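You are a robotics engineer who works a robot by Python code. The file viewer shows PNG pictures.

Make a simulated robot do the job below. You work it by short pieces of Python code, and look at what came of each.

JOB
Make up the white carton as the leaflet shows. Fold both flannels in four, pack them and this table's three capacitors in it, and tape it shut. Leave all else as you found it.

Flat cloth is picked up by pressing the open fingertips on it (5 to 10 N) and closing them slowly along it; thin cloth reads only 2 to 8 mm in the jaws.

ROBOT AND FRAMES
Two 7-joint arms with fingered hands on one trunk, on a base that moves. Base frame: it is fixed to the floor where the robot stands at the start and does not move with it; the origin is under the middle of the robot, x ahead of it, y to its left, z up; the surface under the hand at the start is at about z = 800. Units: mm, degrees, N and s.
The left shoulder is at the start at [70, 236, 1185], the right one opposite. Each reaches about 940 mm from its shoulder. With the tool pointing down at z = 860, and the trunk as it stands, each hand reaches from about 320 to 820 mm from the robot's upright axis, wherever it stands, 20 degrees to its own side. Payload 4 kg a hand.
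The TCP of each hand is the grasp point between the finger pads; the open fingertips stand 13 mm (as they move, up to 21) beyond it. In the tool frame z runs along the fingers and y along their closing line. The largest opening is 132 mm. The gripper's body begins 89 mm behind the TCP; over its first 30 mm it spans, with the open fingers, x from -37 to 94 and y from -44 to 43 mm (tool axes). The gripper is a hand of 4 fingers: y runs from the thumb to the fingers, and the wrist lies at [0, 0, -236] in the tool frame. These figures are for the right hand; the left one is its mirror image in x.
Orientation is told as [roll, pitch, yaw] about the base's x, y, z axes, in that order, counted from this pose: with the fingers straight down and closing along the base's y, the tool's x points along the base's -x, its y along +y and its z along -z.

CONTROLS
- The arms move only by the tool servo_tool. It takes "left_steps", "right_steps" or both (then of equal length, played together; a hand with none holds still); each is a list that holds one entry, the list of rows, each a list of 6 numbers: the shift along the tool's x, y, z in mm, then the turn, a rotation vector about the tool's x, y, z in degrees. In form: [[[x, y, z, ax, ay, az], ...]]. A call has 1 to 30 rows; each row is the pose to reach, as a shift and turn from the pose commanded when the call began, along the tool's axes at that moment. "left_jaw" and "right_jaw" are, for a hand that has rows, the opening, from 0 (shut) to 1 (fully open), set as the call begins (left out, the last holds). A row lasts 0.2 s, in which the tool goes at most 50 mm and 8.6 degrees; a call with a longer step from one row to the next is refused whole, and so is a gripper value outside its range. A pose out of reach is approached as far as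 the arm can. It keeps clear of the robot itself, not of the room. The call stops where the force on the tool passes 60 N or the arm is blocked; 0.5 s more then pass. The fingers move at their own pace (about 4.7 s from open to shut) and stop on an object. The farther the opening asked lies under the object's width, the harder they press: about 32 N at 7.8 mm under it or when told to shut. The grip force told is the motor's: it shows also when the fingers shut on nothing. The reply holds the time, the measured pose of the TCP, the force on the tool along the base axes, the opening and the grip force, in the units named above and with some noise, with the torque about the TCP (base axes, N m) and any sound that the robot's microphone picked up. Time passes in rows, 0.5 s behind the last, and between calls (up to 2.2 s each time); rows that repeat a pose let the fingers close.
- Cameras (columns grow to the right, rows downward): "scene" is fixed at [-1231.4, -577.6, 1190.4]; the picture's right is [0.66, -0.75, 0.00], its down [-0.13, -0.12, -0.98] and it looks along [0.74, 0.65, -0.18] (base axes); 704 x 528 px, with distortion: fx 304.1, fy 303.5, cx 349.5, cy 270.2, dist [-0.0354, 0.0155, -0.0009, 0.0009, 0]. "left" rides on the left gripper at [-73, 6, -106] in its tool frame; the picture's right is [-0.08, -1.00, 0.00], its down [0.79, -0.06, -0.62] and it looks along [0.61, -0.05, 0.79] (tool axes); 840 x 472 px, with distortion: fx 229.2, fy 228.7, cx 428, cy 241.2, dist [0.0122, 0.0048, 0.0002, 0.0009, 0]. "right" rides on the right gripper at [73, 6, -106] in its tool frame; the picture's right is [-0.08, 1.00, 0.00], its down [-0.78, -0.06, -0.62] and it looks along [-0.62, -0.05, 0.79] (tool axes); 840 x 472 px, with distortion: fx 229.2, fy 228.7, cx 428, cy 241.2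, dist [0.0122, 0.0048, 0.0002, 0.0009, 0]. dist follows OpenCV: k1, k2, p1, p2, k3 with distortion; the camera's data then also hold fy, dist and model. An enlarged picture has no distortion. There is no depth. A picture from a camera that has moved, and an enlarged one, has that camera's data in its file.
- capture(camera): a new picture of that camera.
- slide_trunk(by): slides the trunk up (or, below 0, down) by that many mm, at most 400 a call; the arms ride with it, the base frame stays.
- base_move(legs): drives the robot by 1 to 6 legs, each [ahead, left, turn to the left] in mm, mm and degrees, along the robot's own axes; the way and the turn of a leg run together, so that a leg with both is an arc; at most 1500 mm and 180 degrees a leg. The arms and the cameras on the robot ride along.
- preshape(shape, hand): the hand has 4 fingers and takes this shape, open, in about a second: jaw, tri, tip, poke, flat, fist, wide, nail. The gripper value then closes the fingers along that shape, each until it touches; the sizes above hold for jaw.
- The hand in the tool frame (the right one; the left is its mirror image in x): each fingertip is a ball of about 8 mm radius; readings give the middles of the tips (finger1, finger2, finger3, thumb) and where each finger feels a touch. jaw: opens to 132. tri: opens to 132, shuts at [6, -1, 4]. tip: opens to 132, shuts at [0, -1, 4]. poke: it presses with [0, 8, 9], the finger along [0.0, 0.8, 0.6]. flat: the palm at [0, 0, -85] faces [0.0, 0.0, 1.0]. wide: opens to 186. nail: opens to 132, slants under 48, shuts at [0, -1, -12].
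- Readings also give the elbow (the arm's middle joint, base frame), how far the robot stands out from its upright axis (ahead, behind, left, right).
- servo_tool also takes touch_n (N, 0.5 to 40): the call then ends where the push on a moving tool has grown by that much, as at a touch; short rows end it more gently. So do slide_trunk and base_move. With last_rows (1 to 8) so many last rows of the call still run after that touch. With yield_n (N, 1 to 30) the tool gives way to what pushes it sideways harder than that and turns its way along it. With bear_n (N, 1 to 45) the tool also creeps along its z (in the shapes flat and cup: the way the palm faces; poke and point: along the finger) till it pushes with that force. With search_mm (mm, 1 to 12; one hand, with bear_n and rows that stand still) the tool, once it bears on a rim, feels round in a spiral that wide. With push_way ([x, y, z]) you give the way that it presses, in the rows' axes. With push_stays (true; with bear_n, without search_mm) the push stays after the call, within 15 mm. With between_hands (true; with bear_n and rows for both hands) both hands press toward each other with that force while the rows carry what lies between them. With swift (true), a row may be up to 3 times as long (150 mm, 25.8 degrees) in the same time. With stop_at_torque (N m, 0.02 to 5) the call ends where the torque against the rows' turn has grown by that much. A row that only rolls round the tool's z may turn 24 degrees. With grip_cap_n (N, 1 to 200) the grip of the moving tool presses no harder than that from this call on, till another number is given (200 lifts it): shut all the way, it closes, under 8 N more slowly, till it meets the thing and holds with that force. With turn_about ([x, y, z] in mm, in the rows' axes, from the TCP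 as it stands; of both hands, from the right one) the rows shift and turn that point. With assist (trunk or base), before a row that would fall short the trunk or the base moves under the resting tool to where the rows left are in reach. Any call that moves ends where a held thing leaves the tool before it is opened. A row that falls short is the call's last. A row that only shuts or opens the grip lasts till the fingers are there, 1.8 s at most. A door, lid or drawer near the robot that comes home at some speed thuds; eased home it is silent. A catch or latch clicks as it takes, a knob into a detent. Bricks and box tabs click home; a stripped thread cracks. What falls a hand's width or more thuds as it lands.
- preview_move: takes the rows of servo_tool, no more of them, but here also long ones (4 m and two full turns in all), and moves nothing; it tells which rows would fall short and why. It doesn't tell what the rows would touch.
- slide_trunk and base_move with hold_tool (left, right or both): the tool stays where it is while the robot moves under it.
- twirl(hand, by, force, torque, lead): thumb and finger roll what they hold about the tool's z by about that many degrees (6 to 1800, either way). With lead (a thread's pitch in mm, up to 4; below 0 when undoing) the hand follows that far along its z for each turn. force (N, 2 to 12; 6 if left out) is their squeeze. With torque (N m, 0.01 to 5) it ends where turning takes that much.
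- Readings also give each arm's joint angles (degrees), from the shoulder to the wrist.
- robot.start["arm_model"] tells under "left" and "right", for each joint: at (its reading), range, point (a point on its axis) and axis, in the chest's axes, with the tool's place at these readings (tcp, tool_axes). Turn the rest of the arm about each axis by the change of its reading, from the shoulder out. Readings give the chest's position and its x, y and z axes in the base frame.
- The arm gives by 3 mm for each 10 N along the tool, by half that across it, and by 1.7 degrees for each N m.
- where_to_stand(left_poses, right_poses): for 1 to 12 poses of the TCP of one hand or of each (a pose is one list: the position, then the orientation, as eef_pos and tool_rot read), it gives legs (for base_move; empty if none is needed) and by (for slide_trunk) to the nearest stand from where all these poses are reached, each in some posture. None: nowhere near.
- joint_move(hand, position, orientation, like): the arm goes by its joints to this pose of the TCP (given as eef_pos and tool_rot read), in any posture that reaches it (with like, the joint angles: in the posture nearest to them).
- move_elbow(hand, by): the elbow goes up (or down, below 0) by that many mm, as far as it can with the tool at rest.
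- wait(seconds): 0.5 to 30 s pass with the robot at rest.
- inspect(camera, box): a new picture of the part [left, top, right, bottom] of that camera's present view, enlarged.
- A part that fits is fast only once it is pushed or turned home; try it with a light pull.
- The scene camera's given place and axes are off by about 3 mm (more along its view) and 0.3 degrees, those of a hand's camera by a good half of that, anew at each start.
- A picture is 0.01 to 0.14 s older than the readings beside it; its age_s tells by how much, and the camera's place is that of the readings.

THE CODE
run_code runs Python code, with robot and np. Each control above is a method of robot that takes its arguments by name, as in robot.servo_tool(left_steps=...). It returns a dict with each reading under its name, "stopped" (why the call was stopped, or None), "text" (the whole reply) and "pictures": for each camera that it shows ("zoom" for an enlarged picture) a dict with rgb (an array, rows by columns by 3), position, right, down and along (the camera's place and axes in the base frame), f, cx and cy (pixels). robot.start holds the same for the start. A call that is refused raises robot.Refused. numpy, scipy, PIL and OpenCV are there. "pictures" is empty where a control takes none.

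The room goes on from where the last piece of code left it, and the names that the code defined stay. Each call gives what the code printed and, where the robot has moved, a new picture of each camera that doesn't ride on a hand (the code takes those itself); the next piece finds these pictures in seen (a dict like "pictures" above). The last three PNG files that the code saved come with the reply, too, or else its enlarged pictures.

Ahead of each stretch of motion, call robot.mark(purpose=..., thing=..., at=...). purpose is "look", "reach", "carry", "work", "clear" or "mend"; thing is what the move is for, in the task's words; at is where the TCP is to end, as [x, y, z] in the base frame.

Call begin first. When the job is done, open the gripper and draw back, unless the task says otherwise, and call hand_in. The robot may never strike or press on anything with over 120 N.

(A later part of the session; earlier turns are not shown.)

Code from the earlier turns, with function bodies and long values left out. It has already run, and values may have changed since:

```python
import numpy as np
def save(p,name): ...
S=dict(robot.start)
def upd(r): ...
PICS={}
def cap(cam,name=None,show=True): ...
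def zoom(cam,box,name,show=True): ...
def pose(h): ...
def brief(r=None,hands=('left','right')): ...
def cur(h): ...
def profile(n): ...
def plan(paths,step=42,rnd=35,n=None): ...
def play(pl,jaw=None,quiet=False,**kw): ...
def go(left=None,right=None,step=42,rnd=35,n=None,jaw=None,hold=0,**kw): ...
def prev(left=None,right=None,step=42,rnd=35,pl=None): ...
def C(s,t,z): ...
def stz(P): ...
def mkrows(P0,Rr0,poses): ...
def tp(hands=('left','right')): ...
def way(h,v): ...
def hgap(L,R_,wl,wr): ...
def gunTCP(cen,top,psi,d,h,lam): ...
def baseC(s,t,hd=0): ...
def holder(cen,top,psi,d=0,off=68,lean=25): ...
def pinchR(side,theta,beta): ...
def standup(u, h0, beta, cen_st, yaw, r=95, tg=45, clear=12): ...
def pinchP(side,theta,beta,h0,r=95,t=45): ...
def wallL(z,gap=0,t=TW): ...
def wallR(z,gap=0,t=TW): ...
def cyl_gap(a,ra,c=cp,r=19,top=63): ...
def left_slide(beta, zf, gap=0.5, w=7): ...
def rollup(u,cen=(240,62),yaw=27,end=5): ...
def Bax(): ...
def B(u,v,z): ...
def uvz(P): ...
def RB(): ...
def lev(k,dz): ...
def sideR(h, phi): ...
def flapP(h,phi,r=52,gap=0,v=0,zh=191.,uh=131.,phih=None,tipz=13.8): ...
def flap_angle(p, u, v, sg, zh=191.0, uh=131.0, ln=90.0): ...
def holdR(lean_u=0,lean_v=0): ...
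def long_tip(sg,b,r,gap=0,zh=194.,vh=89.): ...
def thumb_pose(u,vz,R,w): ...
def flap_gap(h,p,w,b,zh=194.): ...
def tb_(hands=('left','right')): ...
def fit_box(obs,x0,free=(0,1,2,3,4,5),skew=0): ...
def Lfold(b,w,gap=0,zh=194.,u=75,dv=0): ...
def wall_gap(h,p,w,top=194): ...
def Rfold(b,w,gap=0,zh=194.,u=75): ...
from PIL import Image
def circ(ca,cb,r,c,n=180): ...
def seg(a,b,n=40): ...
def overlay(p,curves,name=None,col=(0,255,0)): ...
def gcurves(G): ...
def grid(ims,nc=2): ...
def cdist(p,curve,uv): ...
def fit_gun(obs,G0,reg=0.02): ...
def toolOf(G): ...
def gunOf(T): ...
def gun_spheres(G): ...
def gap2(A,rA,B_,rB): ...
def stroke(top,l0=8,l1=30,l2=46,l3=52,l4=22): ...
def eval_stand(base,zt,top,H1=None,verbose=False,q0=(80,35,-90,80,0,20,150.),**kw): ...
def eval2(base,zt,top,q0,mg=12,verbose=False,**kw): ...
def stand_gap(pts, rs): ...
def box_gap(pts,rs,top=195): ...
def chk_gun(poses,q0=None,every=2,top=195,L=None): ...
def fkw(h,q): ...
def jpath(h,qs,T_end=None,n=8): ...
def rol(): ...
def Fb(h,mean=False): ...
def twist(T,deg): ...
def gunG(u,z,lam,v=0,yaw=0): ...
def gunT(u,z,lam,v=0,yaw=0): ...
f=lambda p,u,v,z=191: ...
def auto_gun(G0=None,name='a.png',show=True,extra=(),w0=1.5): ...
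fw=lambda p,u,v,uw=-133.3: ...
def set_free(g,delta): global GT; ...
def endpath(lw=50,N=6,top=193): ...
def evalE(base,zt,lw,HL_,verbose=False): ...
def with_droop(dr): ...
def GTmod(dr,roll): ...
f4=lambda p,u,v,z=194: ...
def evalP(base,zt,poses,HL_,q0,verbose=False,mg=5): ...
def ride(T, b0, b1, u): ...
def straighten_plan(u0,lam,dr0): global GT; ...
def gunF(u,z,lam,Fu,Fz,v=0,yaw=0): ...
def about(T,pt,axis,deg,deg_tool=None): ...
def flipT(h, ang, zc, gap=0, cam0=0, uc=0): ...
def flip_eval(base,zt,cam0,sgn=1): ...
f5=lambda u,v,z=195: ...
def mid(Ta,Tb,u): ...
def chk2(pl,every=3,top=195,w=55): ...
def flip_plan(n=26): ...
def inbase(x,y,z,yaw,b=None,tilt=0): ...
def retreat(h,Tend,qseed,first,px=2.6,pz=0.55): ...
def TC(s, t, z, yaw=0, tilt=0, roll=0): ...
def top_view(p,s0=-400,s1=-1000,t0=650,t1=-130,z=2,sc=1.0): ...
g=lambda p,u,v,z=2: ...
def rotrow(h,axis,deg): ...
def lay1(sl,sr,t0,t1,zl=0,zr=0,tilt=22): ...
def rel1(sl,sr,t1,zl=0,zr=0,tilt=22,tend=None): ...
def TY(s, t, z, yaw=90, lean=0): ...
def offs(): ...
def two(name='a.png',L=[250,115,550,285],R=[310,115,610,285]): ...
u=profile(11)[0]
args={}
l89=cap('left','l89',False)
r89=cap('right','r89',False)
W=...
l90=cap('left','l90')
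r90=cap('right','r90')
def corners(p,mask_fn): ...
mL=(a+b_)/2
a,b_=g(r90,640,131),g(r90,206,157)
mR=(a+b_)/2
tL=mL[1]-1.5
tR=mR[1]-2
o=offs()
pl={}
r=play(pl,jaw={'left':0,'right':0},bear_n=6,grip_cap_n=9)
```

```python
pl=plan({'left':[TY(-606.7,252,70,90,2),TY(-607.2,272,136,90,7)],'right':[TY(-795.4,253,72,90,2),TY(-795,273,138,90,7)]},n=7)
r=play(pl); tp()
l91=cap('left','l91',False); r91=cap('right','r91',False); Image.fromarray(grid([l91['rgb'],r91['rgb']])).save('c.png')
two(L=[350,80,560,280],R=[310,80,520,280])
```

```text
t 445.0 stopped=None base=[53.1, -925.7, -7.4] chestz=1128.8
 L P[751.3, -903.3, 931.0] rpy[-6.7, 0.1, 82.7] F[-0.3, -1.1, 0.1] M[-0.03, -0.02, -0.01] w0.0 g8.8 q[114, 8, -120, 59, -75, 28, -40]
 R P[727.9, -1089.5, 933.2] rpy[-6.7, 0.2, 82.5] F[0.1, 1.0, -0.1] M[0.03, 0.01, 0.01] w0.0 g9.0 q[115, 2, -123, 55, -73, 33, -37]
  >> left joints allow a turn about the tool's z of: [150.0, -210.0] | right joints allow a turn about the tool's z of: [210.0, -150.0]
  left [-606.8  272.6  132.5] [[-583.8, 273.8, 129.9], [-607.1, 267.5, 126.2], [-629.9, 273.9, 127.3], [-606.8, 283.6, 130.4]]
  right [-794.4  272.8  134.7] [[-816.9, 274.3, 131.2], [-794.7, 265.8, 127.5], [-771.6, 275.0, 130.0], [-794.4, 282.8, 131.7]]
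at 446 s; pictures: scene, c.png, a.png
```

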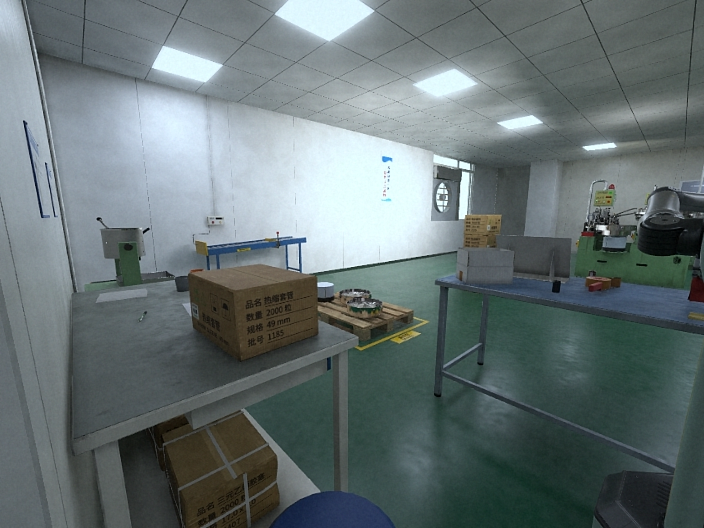

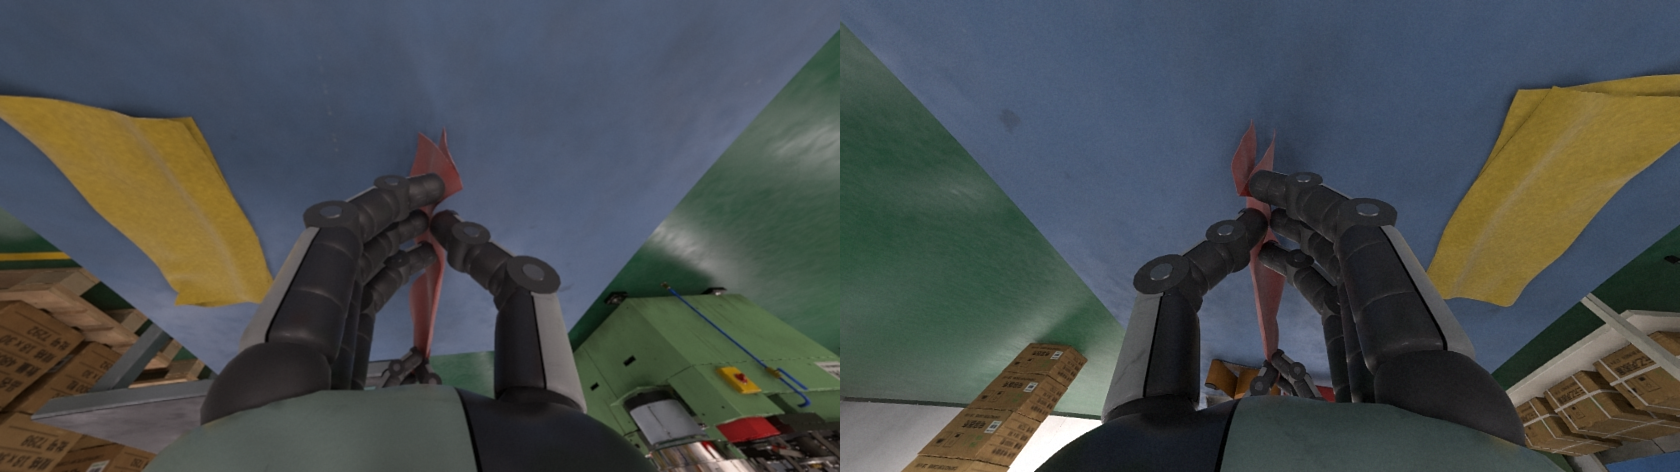

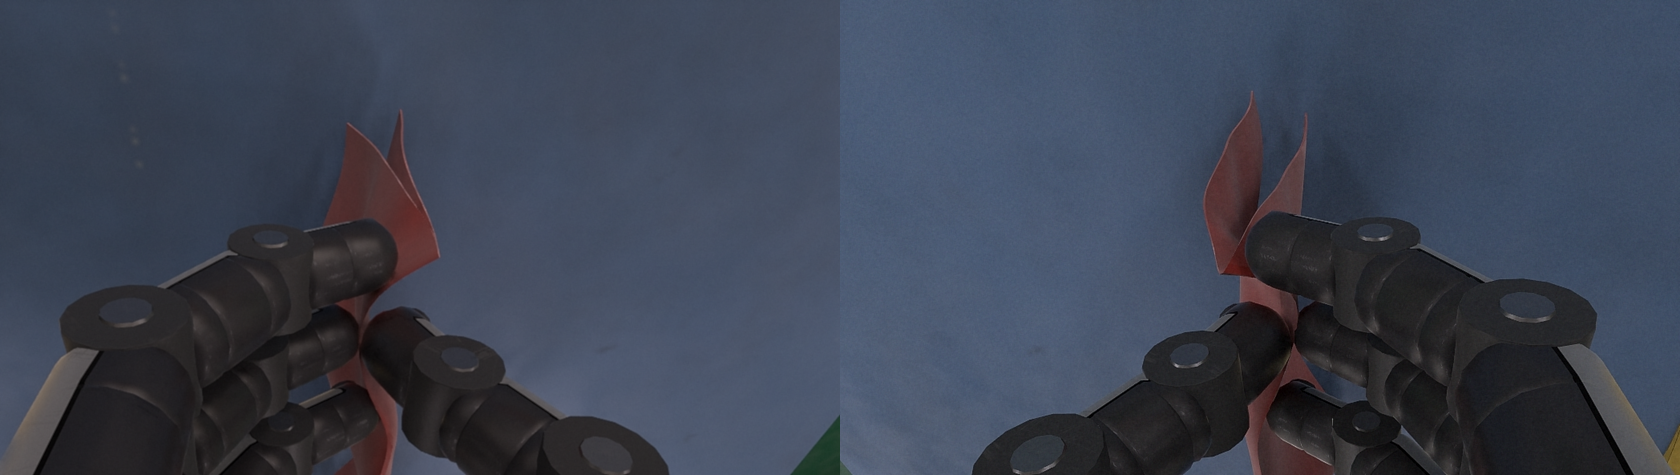

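```python
w=[(252,112,10),(200,60,20),(148,21,30)]
pl=plan({'left':[TY(-607.5,t,z_,90,k) for t,z_,k in w],'right':[TY(-794.5,t,z_+2,90,k) for t,z_,k in w]},step=24)
robot.mark(purpose='work',thing='red flannel',at=[float(x) for x in pl['right'][-1][0]])
r=play(pl); tp()
a=[(148,22,30),(147.5,23,30),(146,23,29),(142,23,25),(136,22,19),(129,21.5,12),(123,22,6),(119,27,2),(118,40,0),(122,58,0),(130,72,0),(138,78,0)]
pl={'left':[TY(-607.5,t,z_,90,k) for t,z_,k in a],'right':[TY(-794.5,t,z_+2,90,k) for t,z_,k in a]}
robot.mark(purpose='clear',thing='red flannel',at=[float(x) for x in pl['right'][-1][0]])
r=play(pl,jaw={'left':20/132,'right':20/132}); tp()
l92=cap('left','l92',False); r92=cap('right','r92',False); Image.fromarray(grid([l92['rgb'],r92['rgb']])).save('c.png')
two(L=[330,100,630,270],R=[230,100,530,270])
Image.fromarray(grid([top_view(l92,-500,-900,330,-60,2,1.6),top_view(r92,-500,-900,330,-60,2,1.6)])).save('b.png')
```

```text
t 448.2 stopped=None base=[53.1, -925.7, -7.4] chestz=1128.1
 L P[626.4, -887.7, 815.9] rpy[-29.7, 0.3, 82.8] F[-0.2, -0.7, 0.3] M[-0.01, 0.0, 0.0] w0.0 g8.8 q[108, 26, -118, 117, -64, -24, -2]
 R P[603.1, -1073.6, 818.7] rpy[-29.9, 0.5, 82.5] F[0.3, 0.0, 0.4] M[0.1, 0.08, 0.05] w0.0 g8.8 q[110, 19, -120, 114, -63, -22, 3]
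  >> left joints allow a turn about the tool's z of: [180.0, -180.0] | right joints allow a turn about the tool's z of: [170.0, -180.0]
  left [-607.   146.7   17.4] [[-584.1, 148.8, 15.4], [-607.4, 144.5, 9.6], [-630.0, 149.7, 14.4], [-607.0, 157.7, 19.7]]
  right [-794.4  147.    20.2] [[-817.3, 149.4, 17.8], [-794.8, 143.4, 10.9], [-771.4, 150.9, 17.0], [-794.3, 157.4, 21.4]]
t 451.1 stopped=None base=[53.1, -925.7, -7.4] chestz=1128.7
 L P[617.6, -886.5, 873.2] rpy[0.3, 0.3, 83.0] F[0.2, -0.1, 0.1] M[0.01, 0.03, 0.01] w20.0 g0.1 q[115, 21, -117, 94, -70, 22, -18]
 R P[593.0, -1071.8, 875.9] rpy[0.1, 0.4, 82.3] F[0.1, -0.2, -0.4] M[0.03, 0.01, 0.0] w20.8 g0.1 q[114, 16, -114, 91, -73, 22, -16]
  >> left joints allow a turn about the tool's z of: [170.0, -190.0] | right joints allow a turn about the tool's z of: [190.0, -170.0]
  left [-607.   137.8   74.7] [[-584.7, 119.8, 69.4], [-607.0, 119.8, 69.4], [-630.0, 119.8, 70.4], [-607.0, 157.3, 70.5]]
  right [-793.9  136.8   77.4] [[-816.3, 119.7, 72.8], [-793.7, 118.7, 73.4], [-770.5, 117.9, 72.5], [-793.5, 156.6, 74.0]]
at 451 s; pictures: scene, c.png, a.png, b.png
```

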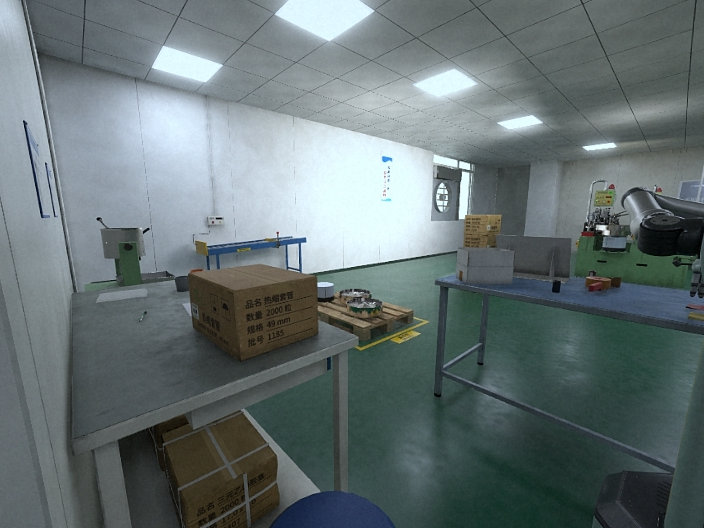

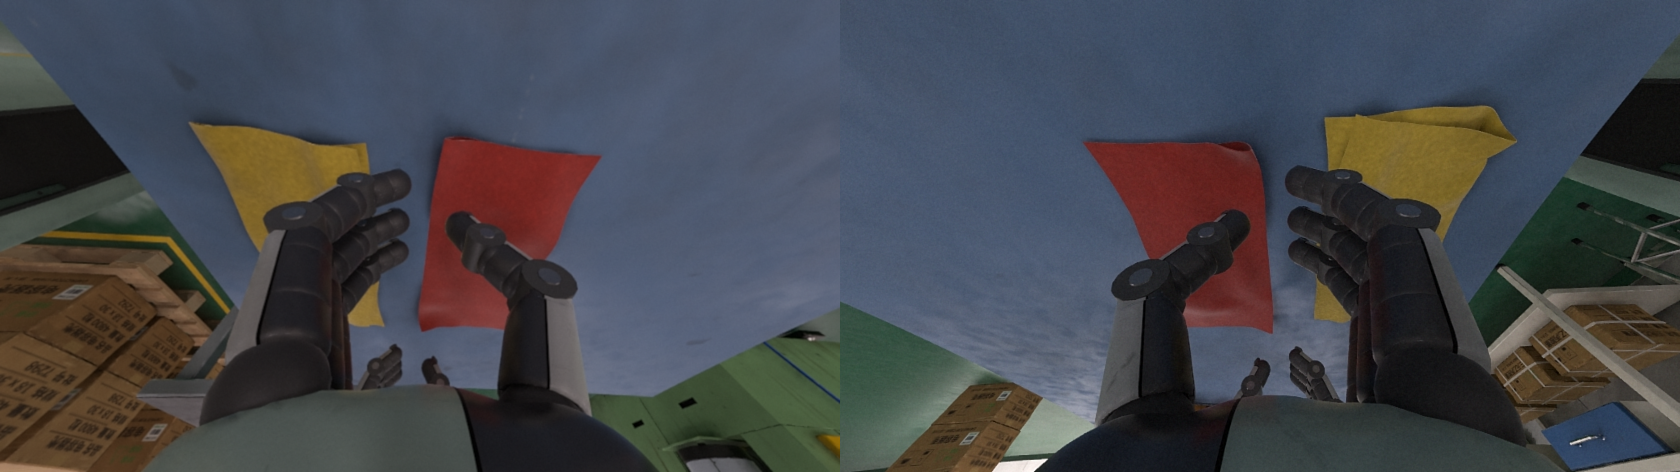

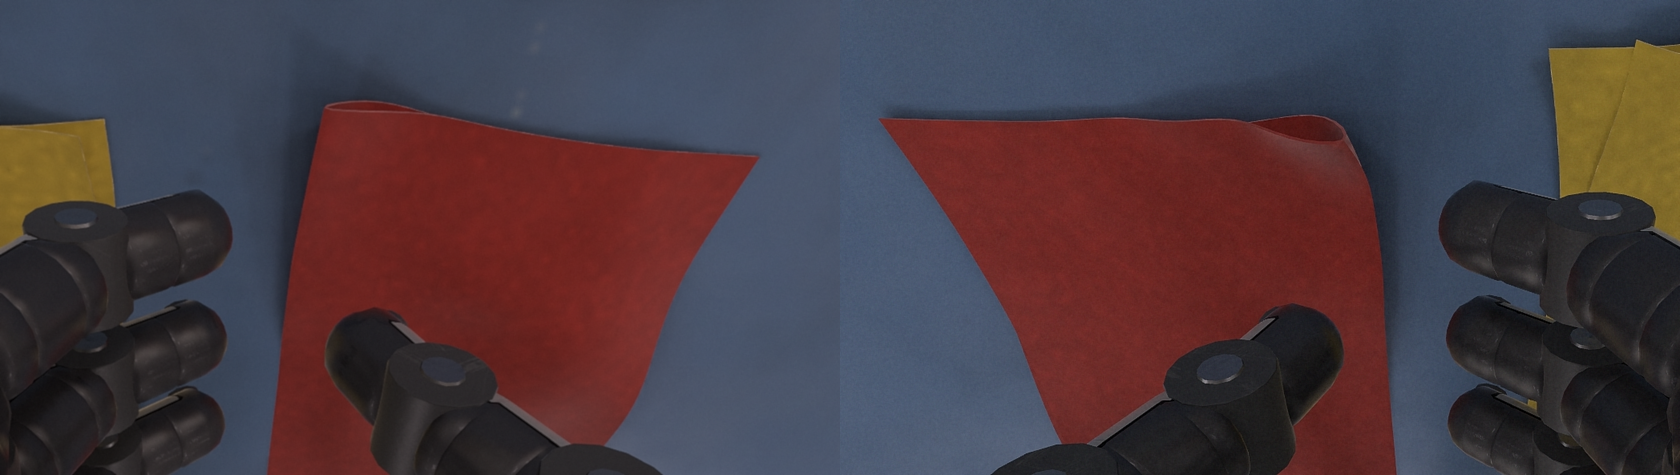

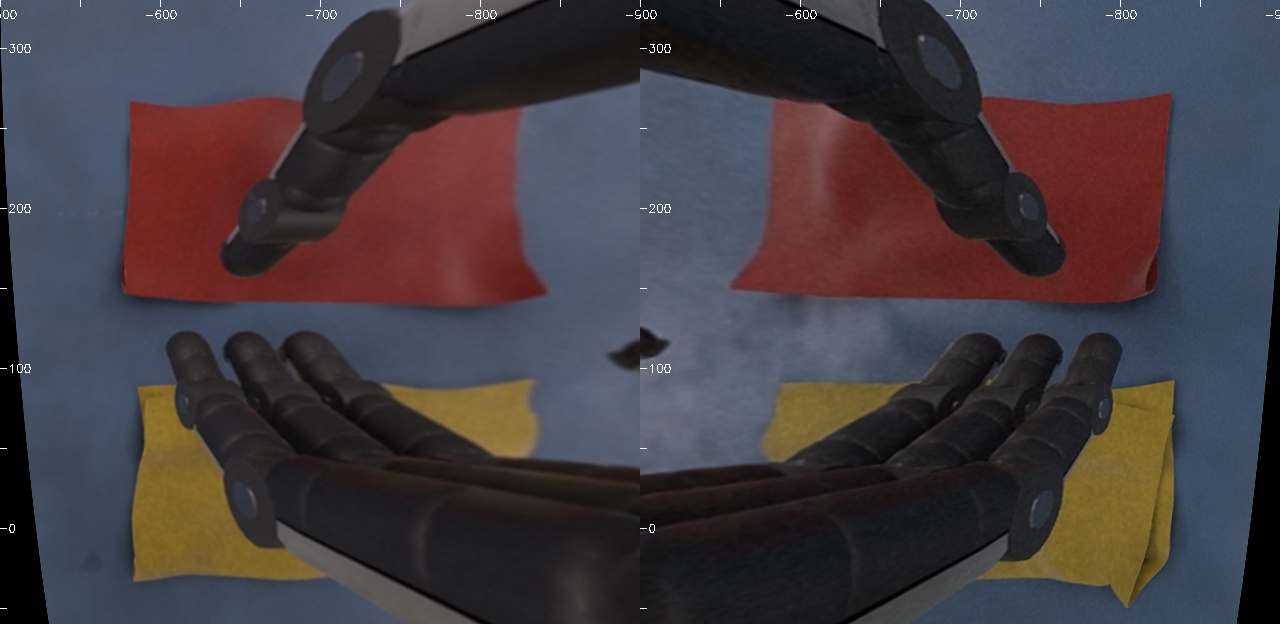

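```python
print(g(l92,601,156),g(l92,444,139),g(r92,245,142),g(r92,415,150,10))
W={'left':[TY(-570,100,95,135),TY(-560,35,85,180)],'right':[TY(-770,180,78,45),TY(-703,205,42,0,-0.8)]}
pl=plan(W,step=44); print(len(pl['left']),min(hgap(a,b_,24,24) for a,b_ in zip(pl['left'],pl['right']))); _=prev(pl=pl)
robot.mark(purpose='reach',thing='red flannel',at=[float(x) for x in pl['right'][-1][0]])
r=play(pl,jaw={'left':24/132,'right':24/132}); tp()
l93=cap('left','l93',False); r93=cap('right','r93',False); Image.fromarray(grid([l93['rgb'],r93['rgb']])).save('c.png')
Image.fromarray(grid([top_view(l93,-500,-900,330,-80,2,1.6),top_view(r93,-500,-900,330,-80,2,1.6)])).save('b.png')
```

```text
[-581.3  266.8    2. ] [-578.4  146.5    2. ] [-831.5  270.4    2. ] [-817.8  143.4   10. ]
14 61.95339434760545
every row is in reach
left fingertips at the last pose, as now bent (base frame): [[496.0, -842.0, 875.0], [519.0, -845.0, 875.0], [542.0, -847.0, 875.0], [523.0, -807.0, 876.0]]
right fingertips at the last pose, as now bent (base frame): [[651.0, -971.0, 832.0], [674.0, -973.0, 832.0], [697.0, -976.0, 832.0], [669.0, -1010.0, 834.0]]
t 454.4 stopped=None base=[53.1, -925.7, -7.4] chestz=1129.5
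 L P[521.2, -826.2, 880.3] rpy[0.3, -0.2, 172.9] F[-0.1, -0.2, 0.3] M[0.03, -0.01, 0.01] w24.0 g0.0 q[121, 35, -116, 121, -70, 18, 84]
 R P[672.1, -989.8, 836.5] rpy[0.4, 0.3, -7.4] F[-0.2, -0.2, -0.2] M[0.02, -0.03, -0.01] w24.4 g0.0 q[105, -5, -119, 59, -72, 29, 64]
  >> left joints allow a turn about the tool's z of: [260.0, -90.0] | right joints allow a turn about the tool's z of: [110.0, -260.0]
  left [-559.3   34.6   81.8] [[-579.6, 12.0, 76.7], [-579.0, 33.8, 77.0], [-579.9, 58.0, 77.1], [-537.1, 33.7, 77.7]]
  right [-702.6  204.9   38. ] [[-682.1, 181.8, 32.3], [-682.8, 204.9, 32.4], [-682.8, 228.0, 32.8], [-724.8, 204.9, 34.9]]
at 454 s; pictures: scene, c.png, b.png
```

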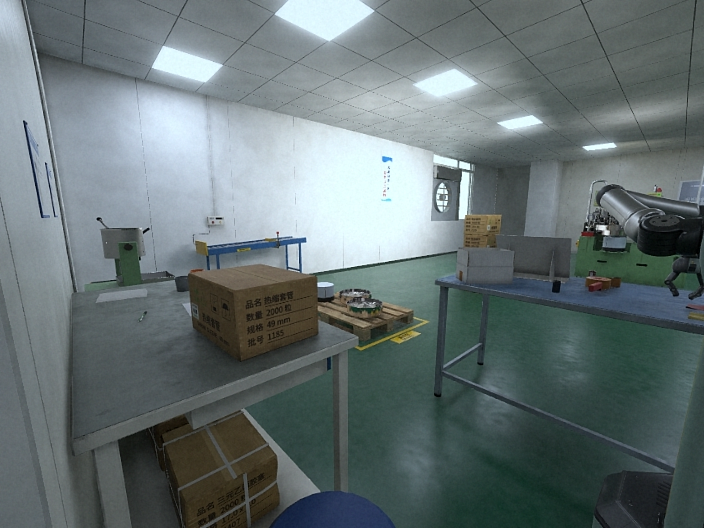

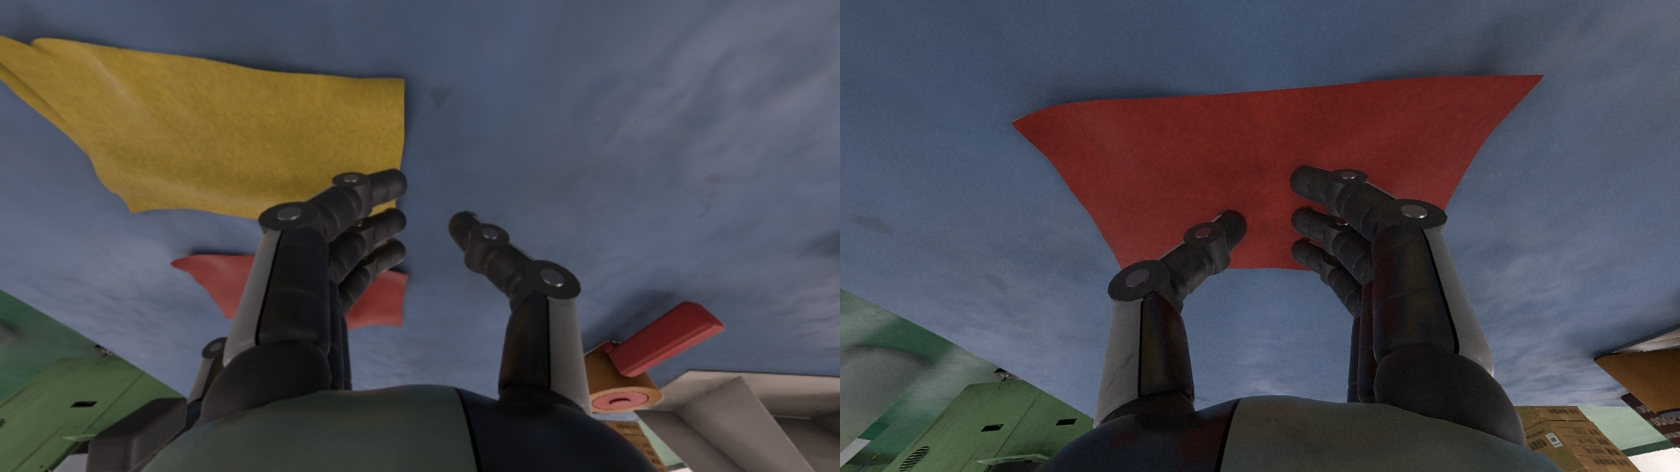

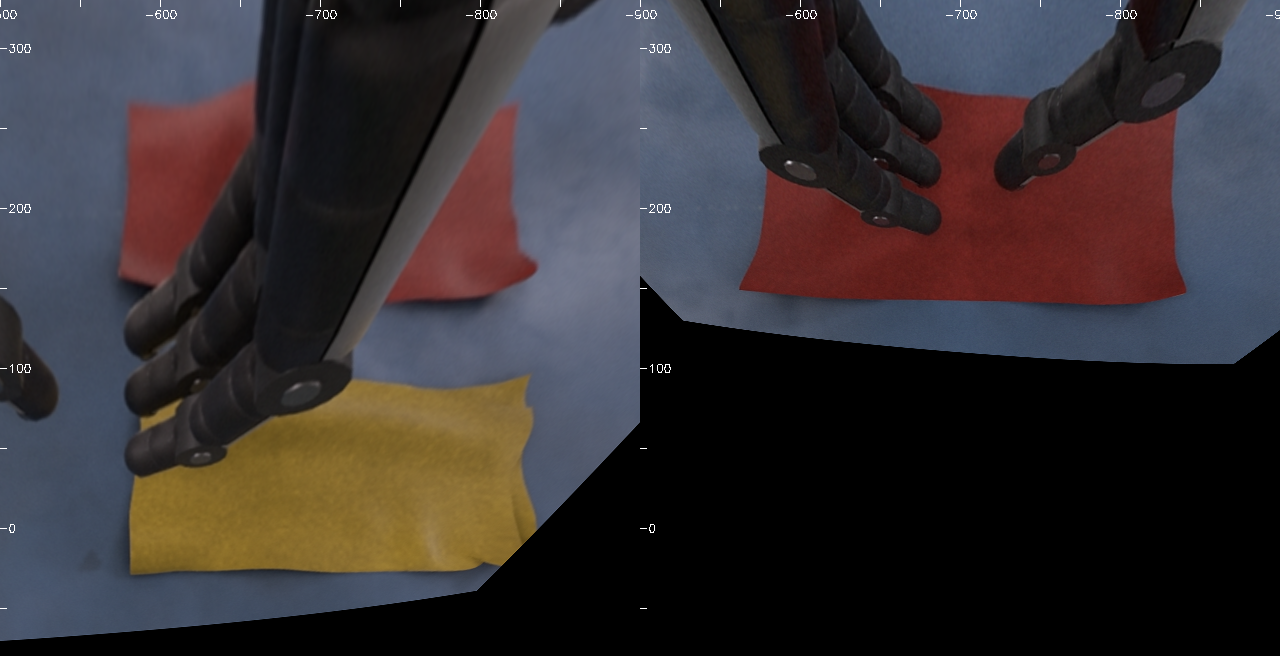

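```python
def off1(h,M0,F0):
    M=np.array(S[h+'_moment'])-M0; Fz=S[h+'_force'][2]-F0; r_=np.array([-M[1],M[0],0])/max(Fz,0.5)*1000; R=pose(h)[1]
    return float(r_@(-R[:,1])),float(r_@R[:,0])
def pinch1(h,s_,t_,yaw,ln,zc,force=6.5,cap_n=10):
    M0=np.array(S[h+'_moment']); F0=S[h+'_force'][2]
    go(**{h:[TY(s_,t_,zc+2.5,yaw,ln)]},n=3,quiet=True)
    play({h:[TY(s_,t_,zc,yaw,ln)]*3},bear_n=force,quiet=True); tp([h]); o=off1(h,M0,F0); print('offset',o,S[h+'_force'])
    s2,t2,z2=stz(pose(h)[0]); ln2=ln+np.clip(o[0]/25,-0.8,0.8)
    r=play({h:[TY(s2,t2,z2-0.5,yaw,ln2)]*7},jaw={h:0},bear_n=force,grip_cap_n=cap_n); tp([h]); return r
robot.mark(purpose='work',thing='red flannel',at=[float(x) for x in C(-704.5,205,17)])
r=pinch1('right',-704.5,205,0,-0.8,16.5)
a=cap('right','r94',False)
s_,t_,z_=stz(pose('right')[0])
r=play({'right':[TY(s_,t_,z_+x,0,0) for x in(6,20,36,45)]}); tp(['right'])
r95=cap('right','r95',False); l95=cap('left','l95',False)
Image.fromarray(grid([a['rgb'],r95['rgb'],l95['rgb']])).save('c.png')
```

```text
right [-704.4  205.2   17.6] [[-684.1, 182.7, 12.7], [-684.7, 205.3, 12.0], [-684.7, 228.4, 12.4], [-724.8, 205.6, 14.7]]
offset (15.243265015033021, 13.07095211361626) [1.4, -0.4, 6.5]
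t 458.3 stopped=None base=[53.1, -925.7, -7.4] chestz=1129.5
 R P[672.7, -991.6, 816.9] rpy[0.3, 0.1, -7.4] F[0.2, -0.8, 7.6] M[0.01, 0.09, -0.02] w0.0 g9.8 q[103, -5, -119, 58, -70, 27, 64]
  >> left_mean force: [-0.1, -0.27, 0.14] | right_mean force: [0.01, -0.65, 7.09] | right joints allow a turn about the tool's z of: [110.0, -260.0]
  right [-704.3  205.7   18.4] [[-703.5, 183.2, 13.7], [-697.1, 205.8, 13.1], [-703.9, 229.1, 14.1], [-716.3, 205.2, 14.5]]
t 459.8 stopped=None base=[53.1, -925.7, -7.4] chestz=1129.4
 R P[671.9, -991.9, 858.5] rpy[0.0, -0.3, -7.5] F[0.0, -0.1, -0.4] M[0.01, 0.01, -0.01] w0.0 g10.3 q[107, -4, -117, 59, -74, 29, 64]
  >> right joints allow a turn about the tool's z of: [110.0, -260.0]
  right [-704.7  205.    60. ] [[-706.6, 181.7, 56.6], [-696.5, 205.0, 54.1], [-707.3, 228.0, 57.1], [-714.0, 205.4, 56.4]]
at 460 s; pictures: scene, c.png
```

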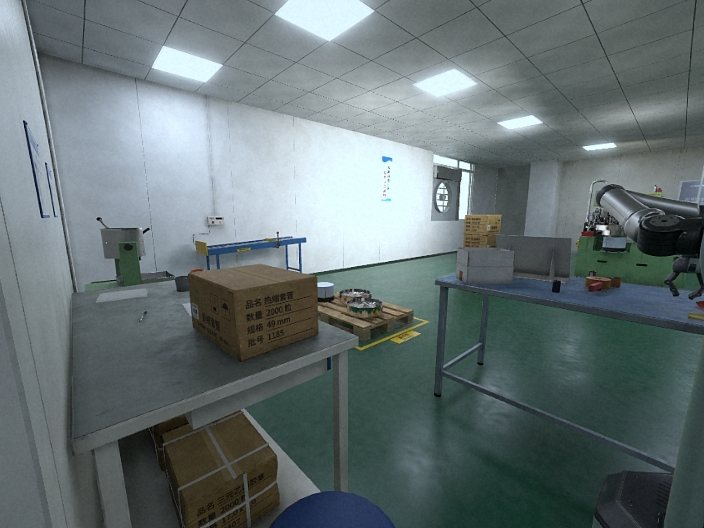

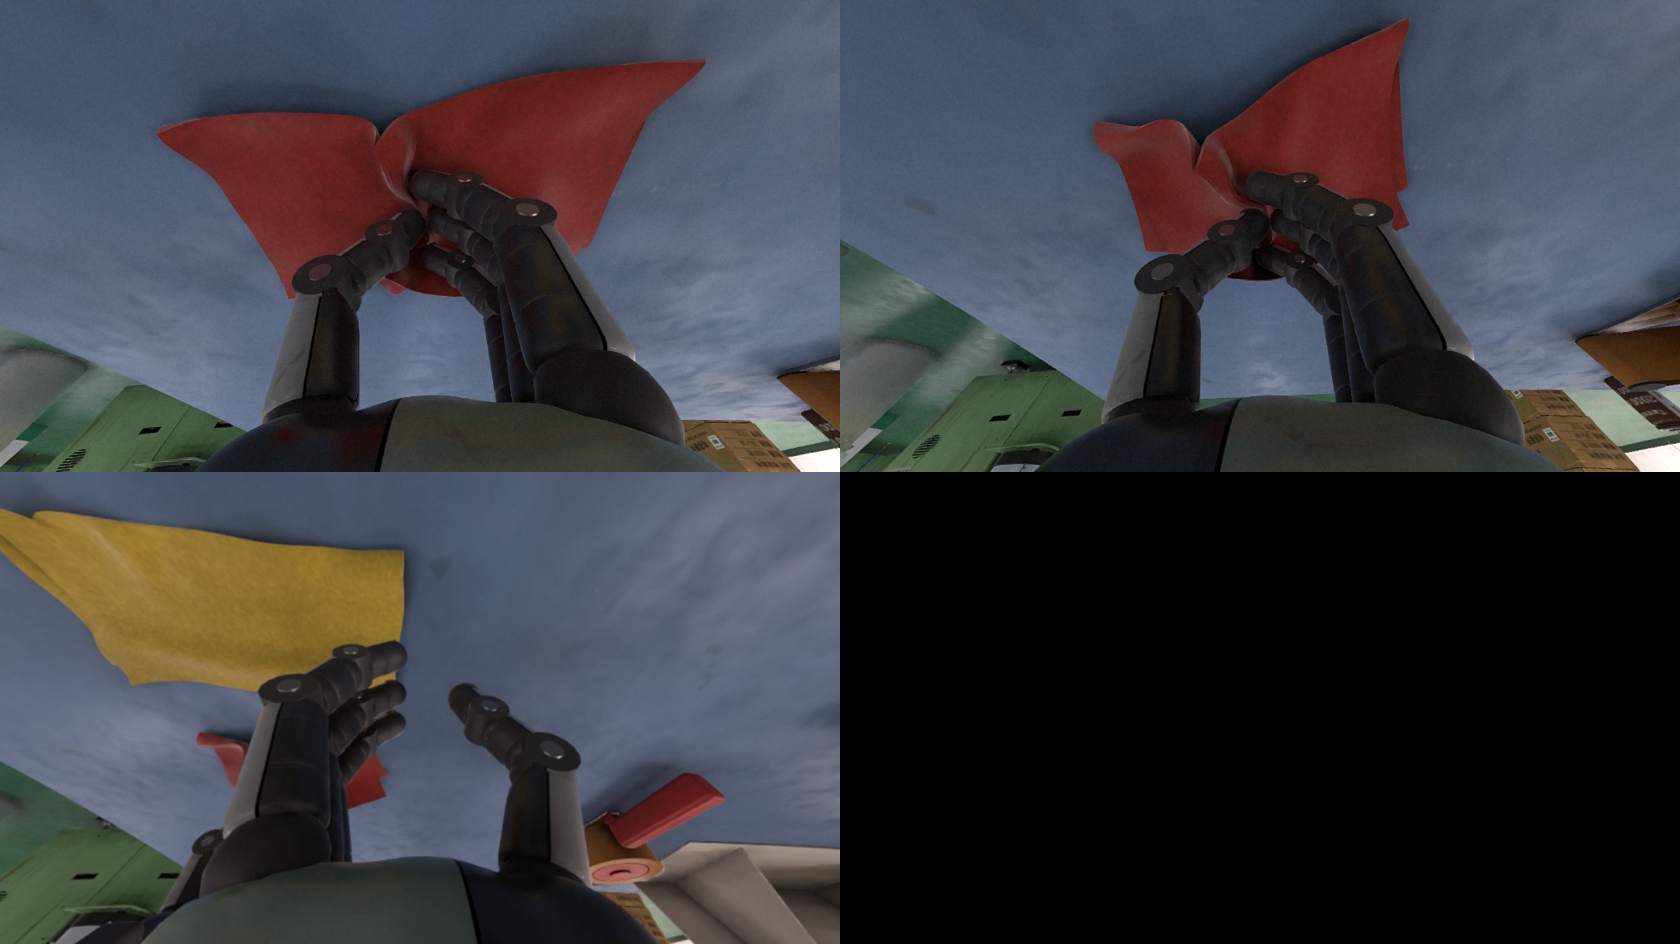

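```python
a=zoom('right',[230,0,610,300],'a',False); save(a,'a.png')
c=zoom('scene',[664,285,704,320],'c')
Image.fromarray(grid([top_view(PICS['r94'],-520,-880,330,80,2,2),top_view(r95,-520,-880,330,80,2,2)])).save('b.png')
```

```text
at 460 s; pictures: a.png, c.png, b.png
```

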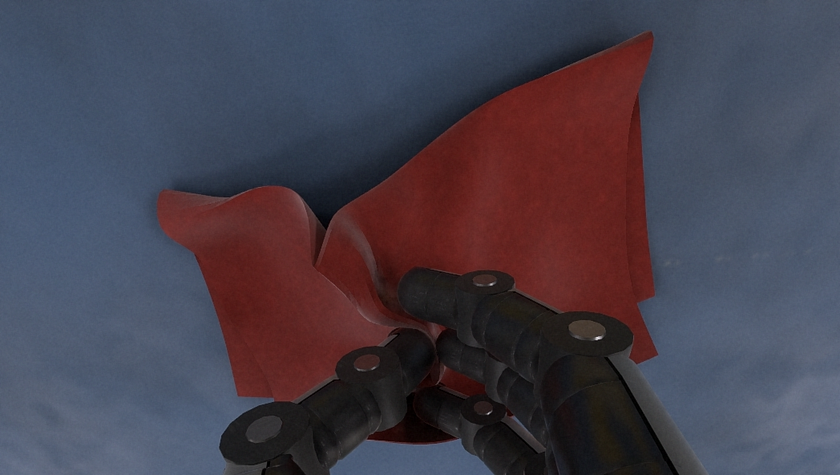

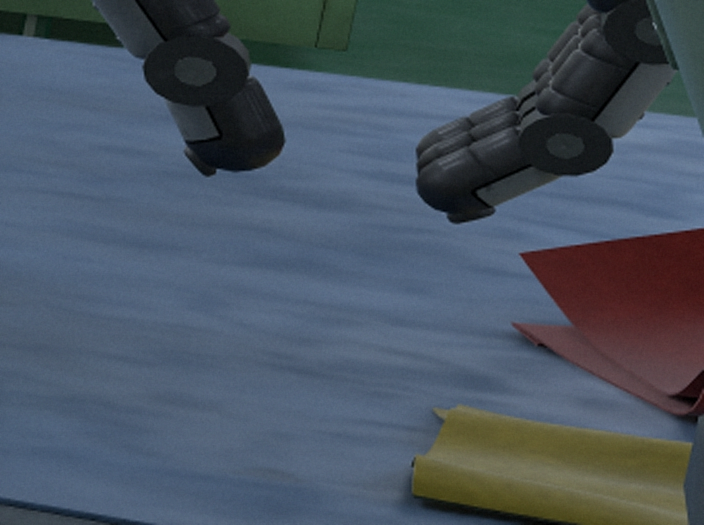

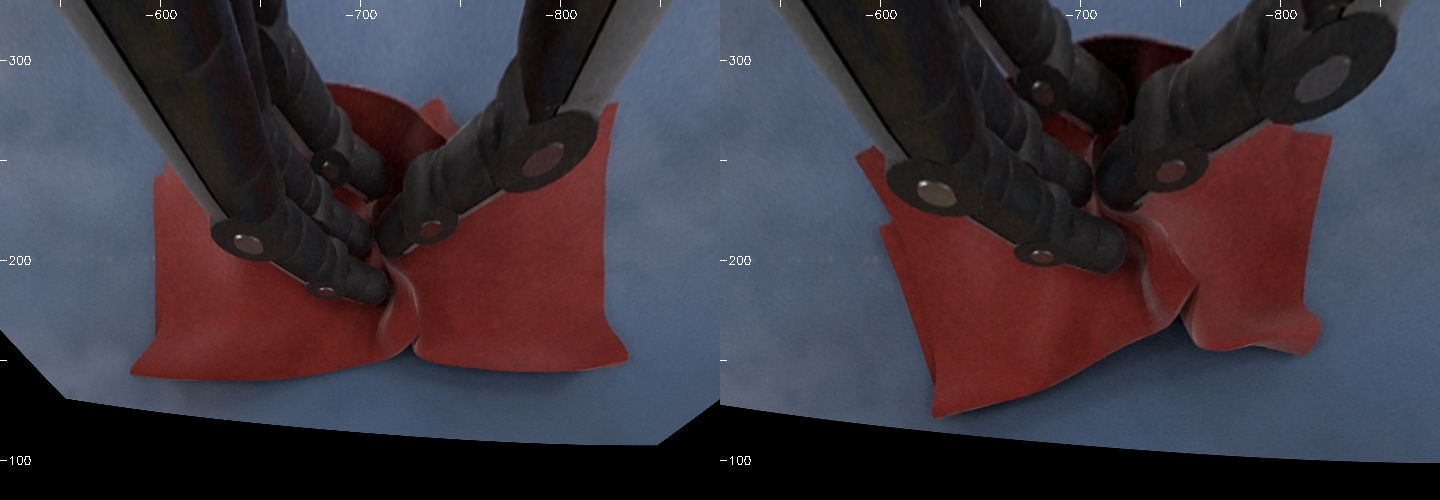

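```python
r=go(right=[TY(-700,205,146,0,0)],n=6); tp(['right'])
r96=cap('right','r96',False); l96=cap('left','l96',False)
Image.fromarray(grid([r96['rgb'],l96['rgb']])).save('b.png')
a=zoom('right',[280,60,560,320],'a',False); save(a,'a.png')
c=zoom('scene',[654,270,704,320],'c')
```

```text
t 461.4 stopped=None base=[53.1, -925.7, -7.4] chestz=1128.9
 R P[671.2, -987.7, 940.2] rpy[0.2, -0.3, -7.5] F[0.2, 0.1, -0.5] M[-0.02, 0.04, -0.01] w0.0 g9.9 q[118, -7, -123, 59, -73, 42, 64]
  >> right joints allow a turn about the tool's z of: [110.0, -260.0]
  right [-700.6  203.7  141.7] [[-702.5, 180.5, 138.3], [-692.4, 203.8, 135.8], [-703.5, 226.3, 139.2], [-709.9, 204.2, 138.1]]
at 462 s; pictures: scene, b.png, a.png, c.png
```

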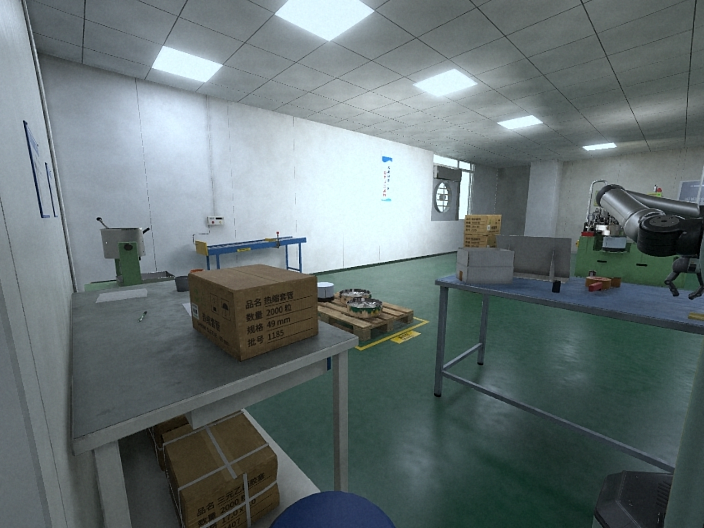

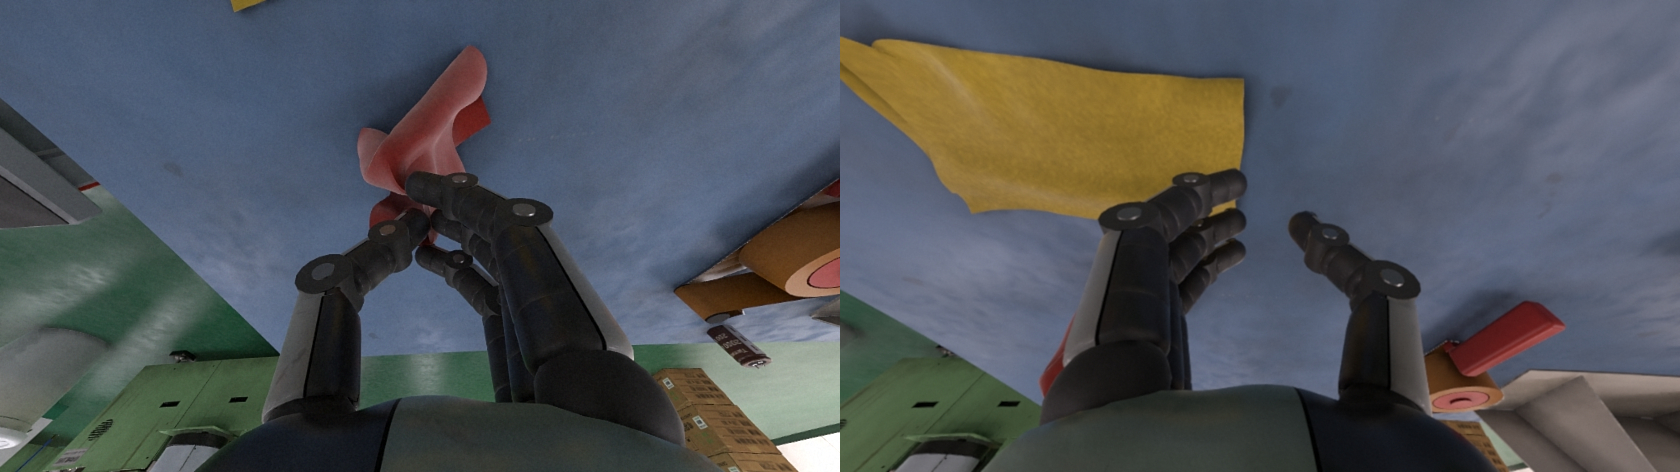

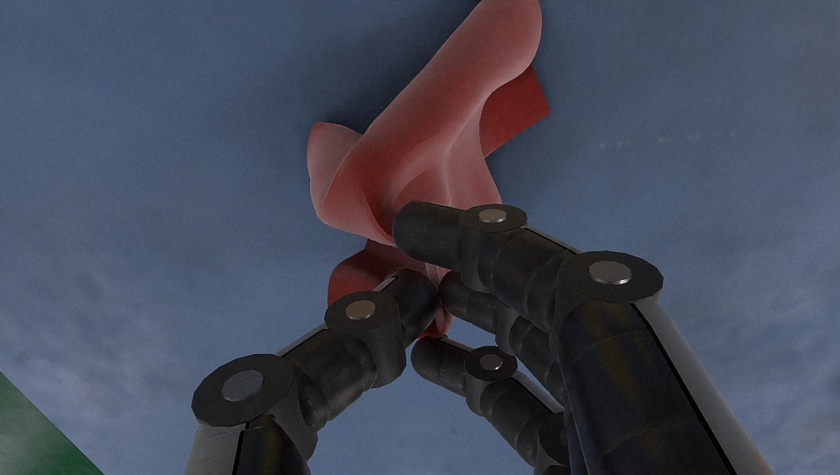

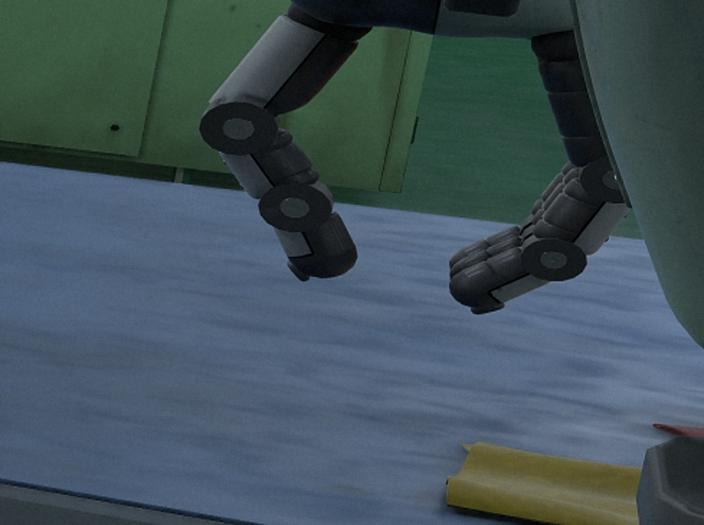

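```python
print(g(r96,490,125),g(r96,480,97),g(r96,475,48,15),g(r96,362,128,15))
robot.mark(purpose='mend',thing='red flannel',at=[float(x) for x in C(-672,222,80)])
r=go(right=[TY(-670,222,84,0,0)],n=6); tp(['right'])
r97=cap('right','r97',False); l97=cap('left','l97',False)
Image.fromarray(grid([r97['rgb'],l97['rgb']])).save('b.png')
a=zoom('right',[230,0,610,300],'a',False); save(a,'a.png')
c=zoom('scene',[664,285,704,320],'c')
```

```text
[-638.1  183.9    2. ] [-649.3  159.7    2. ] [-657.6  125.6   15. ] [-759.8  173.8   15. ]
t 464.0 stopped=None base=[53.1, -925.7, -7.4] chestz=1128.9
 R P[691.7, -960.8, 878.5] rpy[0.1, -0.3, -7.5] F[0.3, -0.3, -0.1] M[0.04, 0.06, 0.0] w0.0 g10.3 q[110, -14, -127, 48, -70, 42, 63]
  >> right joints allow a turn about the tool's z of: [120.0, -260.0]
  right [-671.3  220.7   80. ] [[-673.7, 198.0, 77.8], [-662.4, 220.7, 73.8], [-674.2, 243.3, 77.5], [-680.6, 221.2, 76.4]]
at 464 s; pictures: scene, b.png, a.png, c.png
```

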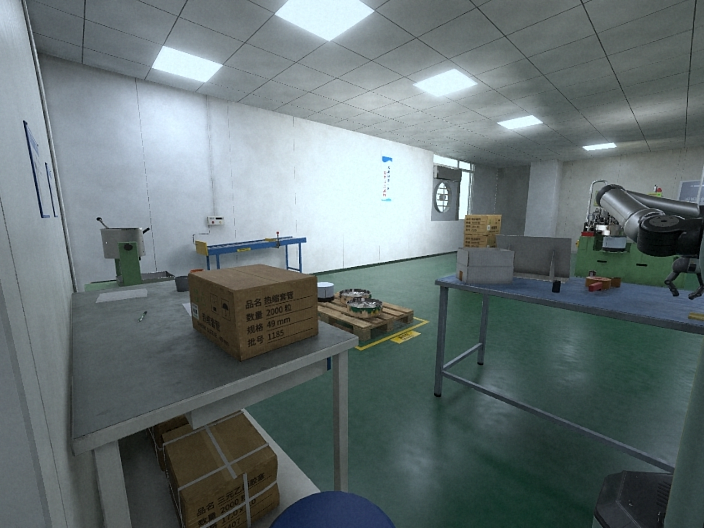

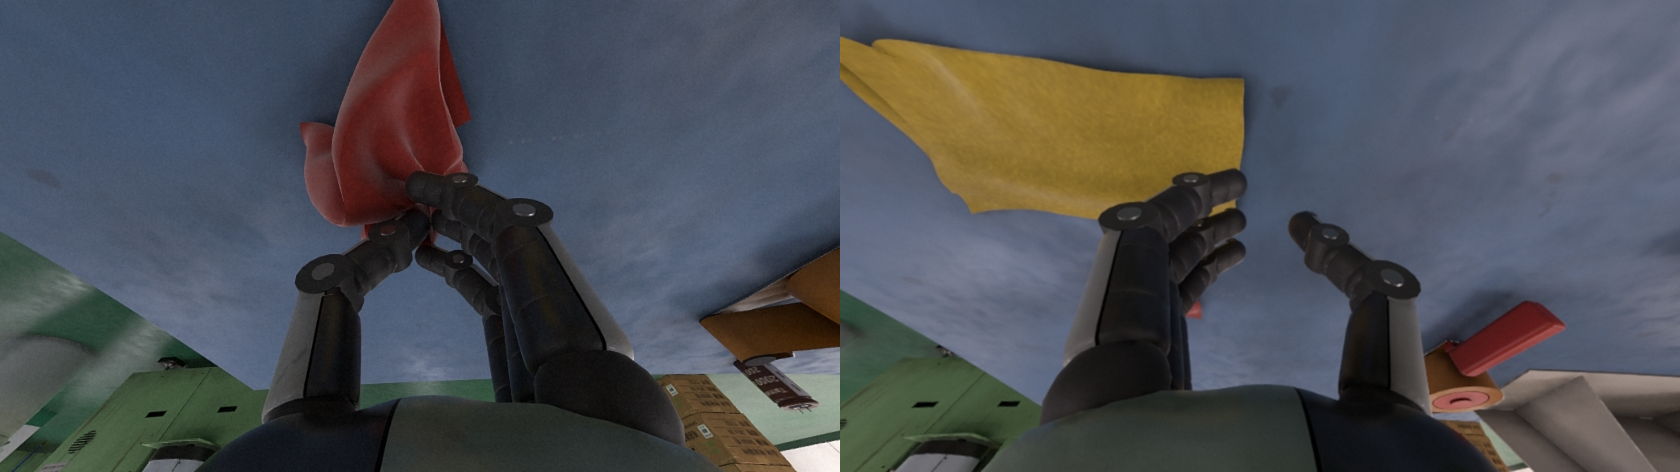

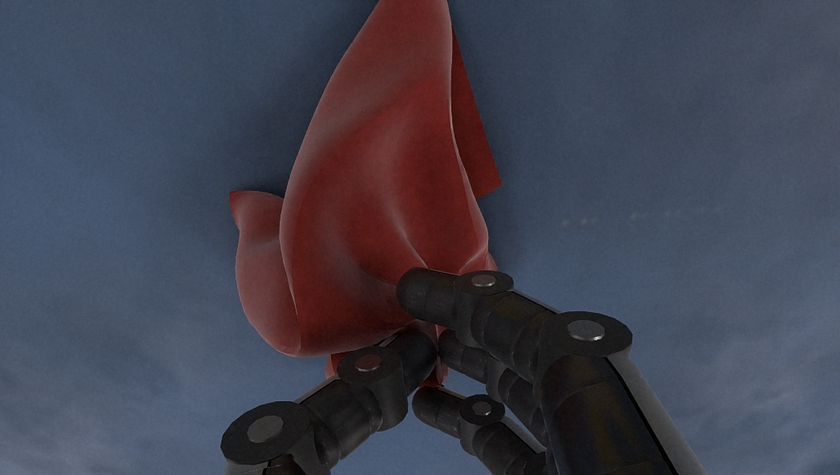

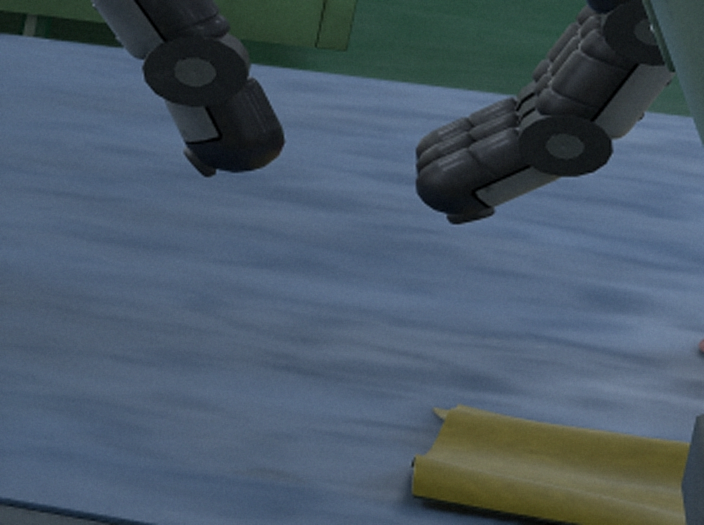

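```python
robot.mark(purpose='mend',thing='red flannel',at=[float(x) for x in C(-720,150,275)])
pl=plan({'right':[TY(-700,175,190,0,0),TY(-720,150,278,0,0)]},step=36); _=prev(pl=pl)
r=play(pl); tp(['right'])
r98=cap('right','r98',False); l98=cap('left','l98',False)
Image.fromarray(grid([r98['rgb'],l98['rgb']])).save('b.png')
a=zoom('right',[320,60,540,270],'a',False); save(a,'a.png')
```

```text
every row is in reach
right fingertips at the last pose, as now bent (base frame): [[590.0, -1001.0, 1069.0], [614.0, -992.0, 1066.0], [636.0, -1007.0, 1069.0], [612.0, -1010.0, 1069.0]]
t 466.1 stopped=None base=[53.1, -925.7, -7.4] chestz=1128.5
 R P[613.4, -1001.5, 1073.1] rpy[0.0, -0.1, -7.0] F[0.7, 0.0, -0.5] M[-0.01, 0.12, -0.02] w0.0 g10.1 q[138, -3, -126, 72, -72, 57, 68]
  >> right joints allow a turn about the tool's z of: [110.0, -260.0]
  right [-721.6  148.1  274.6] [[-724.2, 125.5, 272.5], [-712.7, 148.0, 268.4], [-724.3, 170.8, 272.0], [-730.9, 148.7, 271.0]]
at 468 s; pictures: scene, b.png, a.png
```

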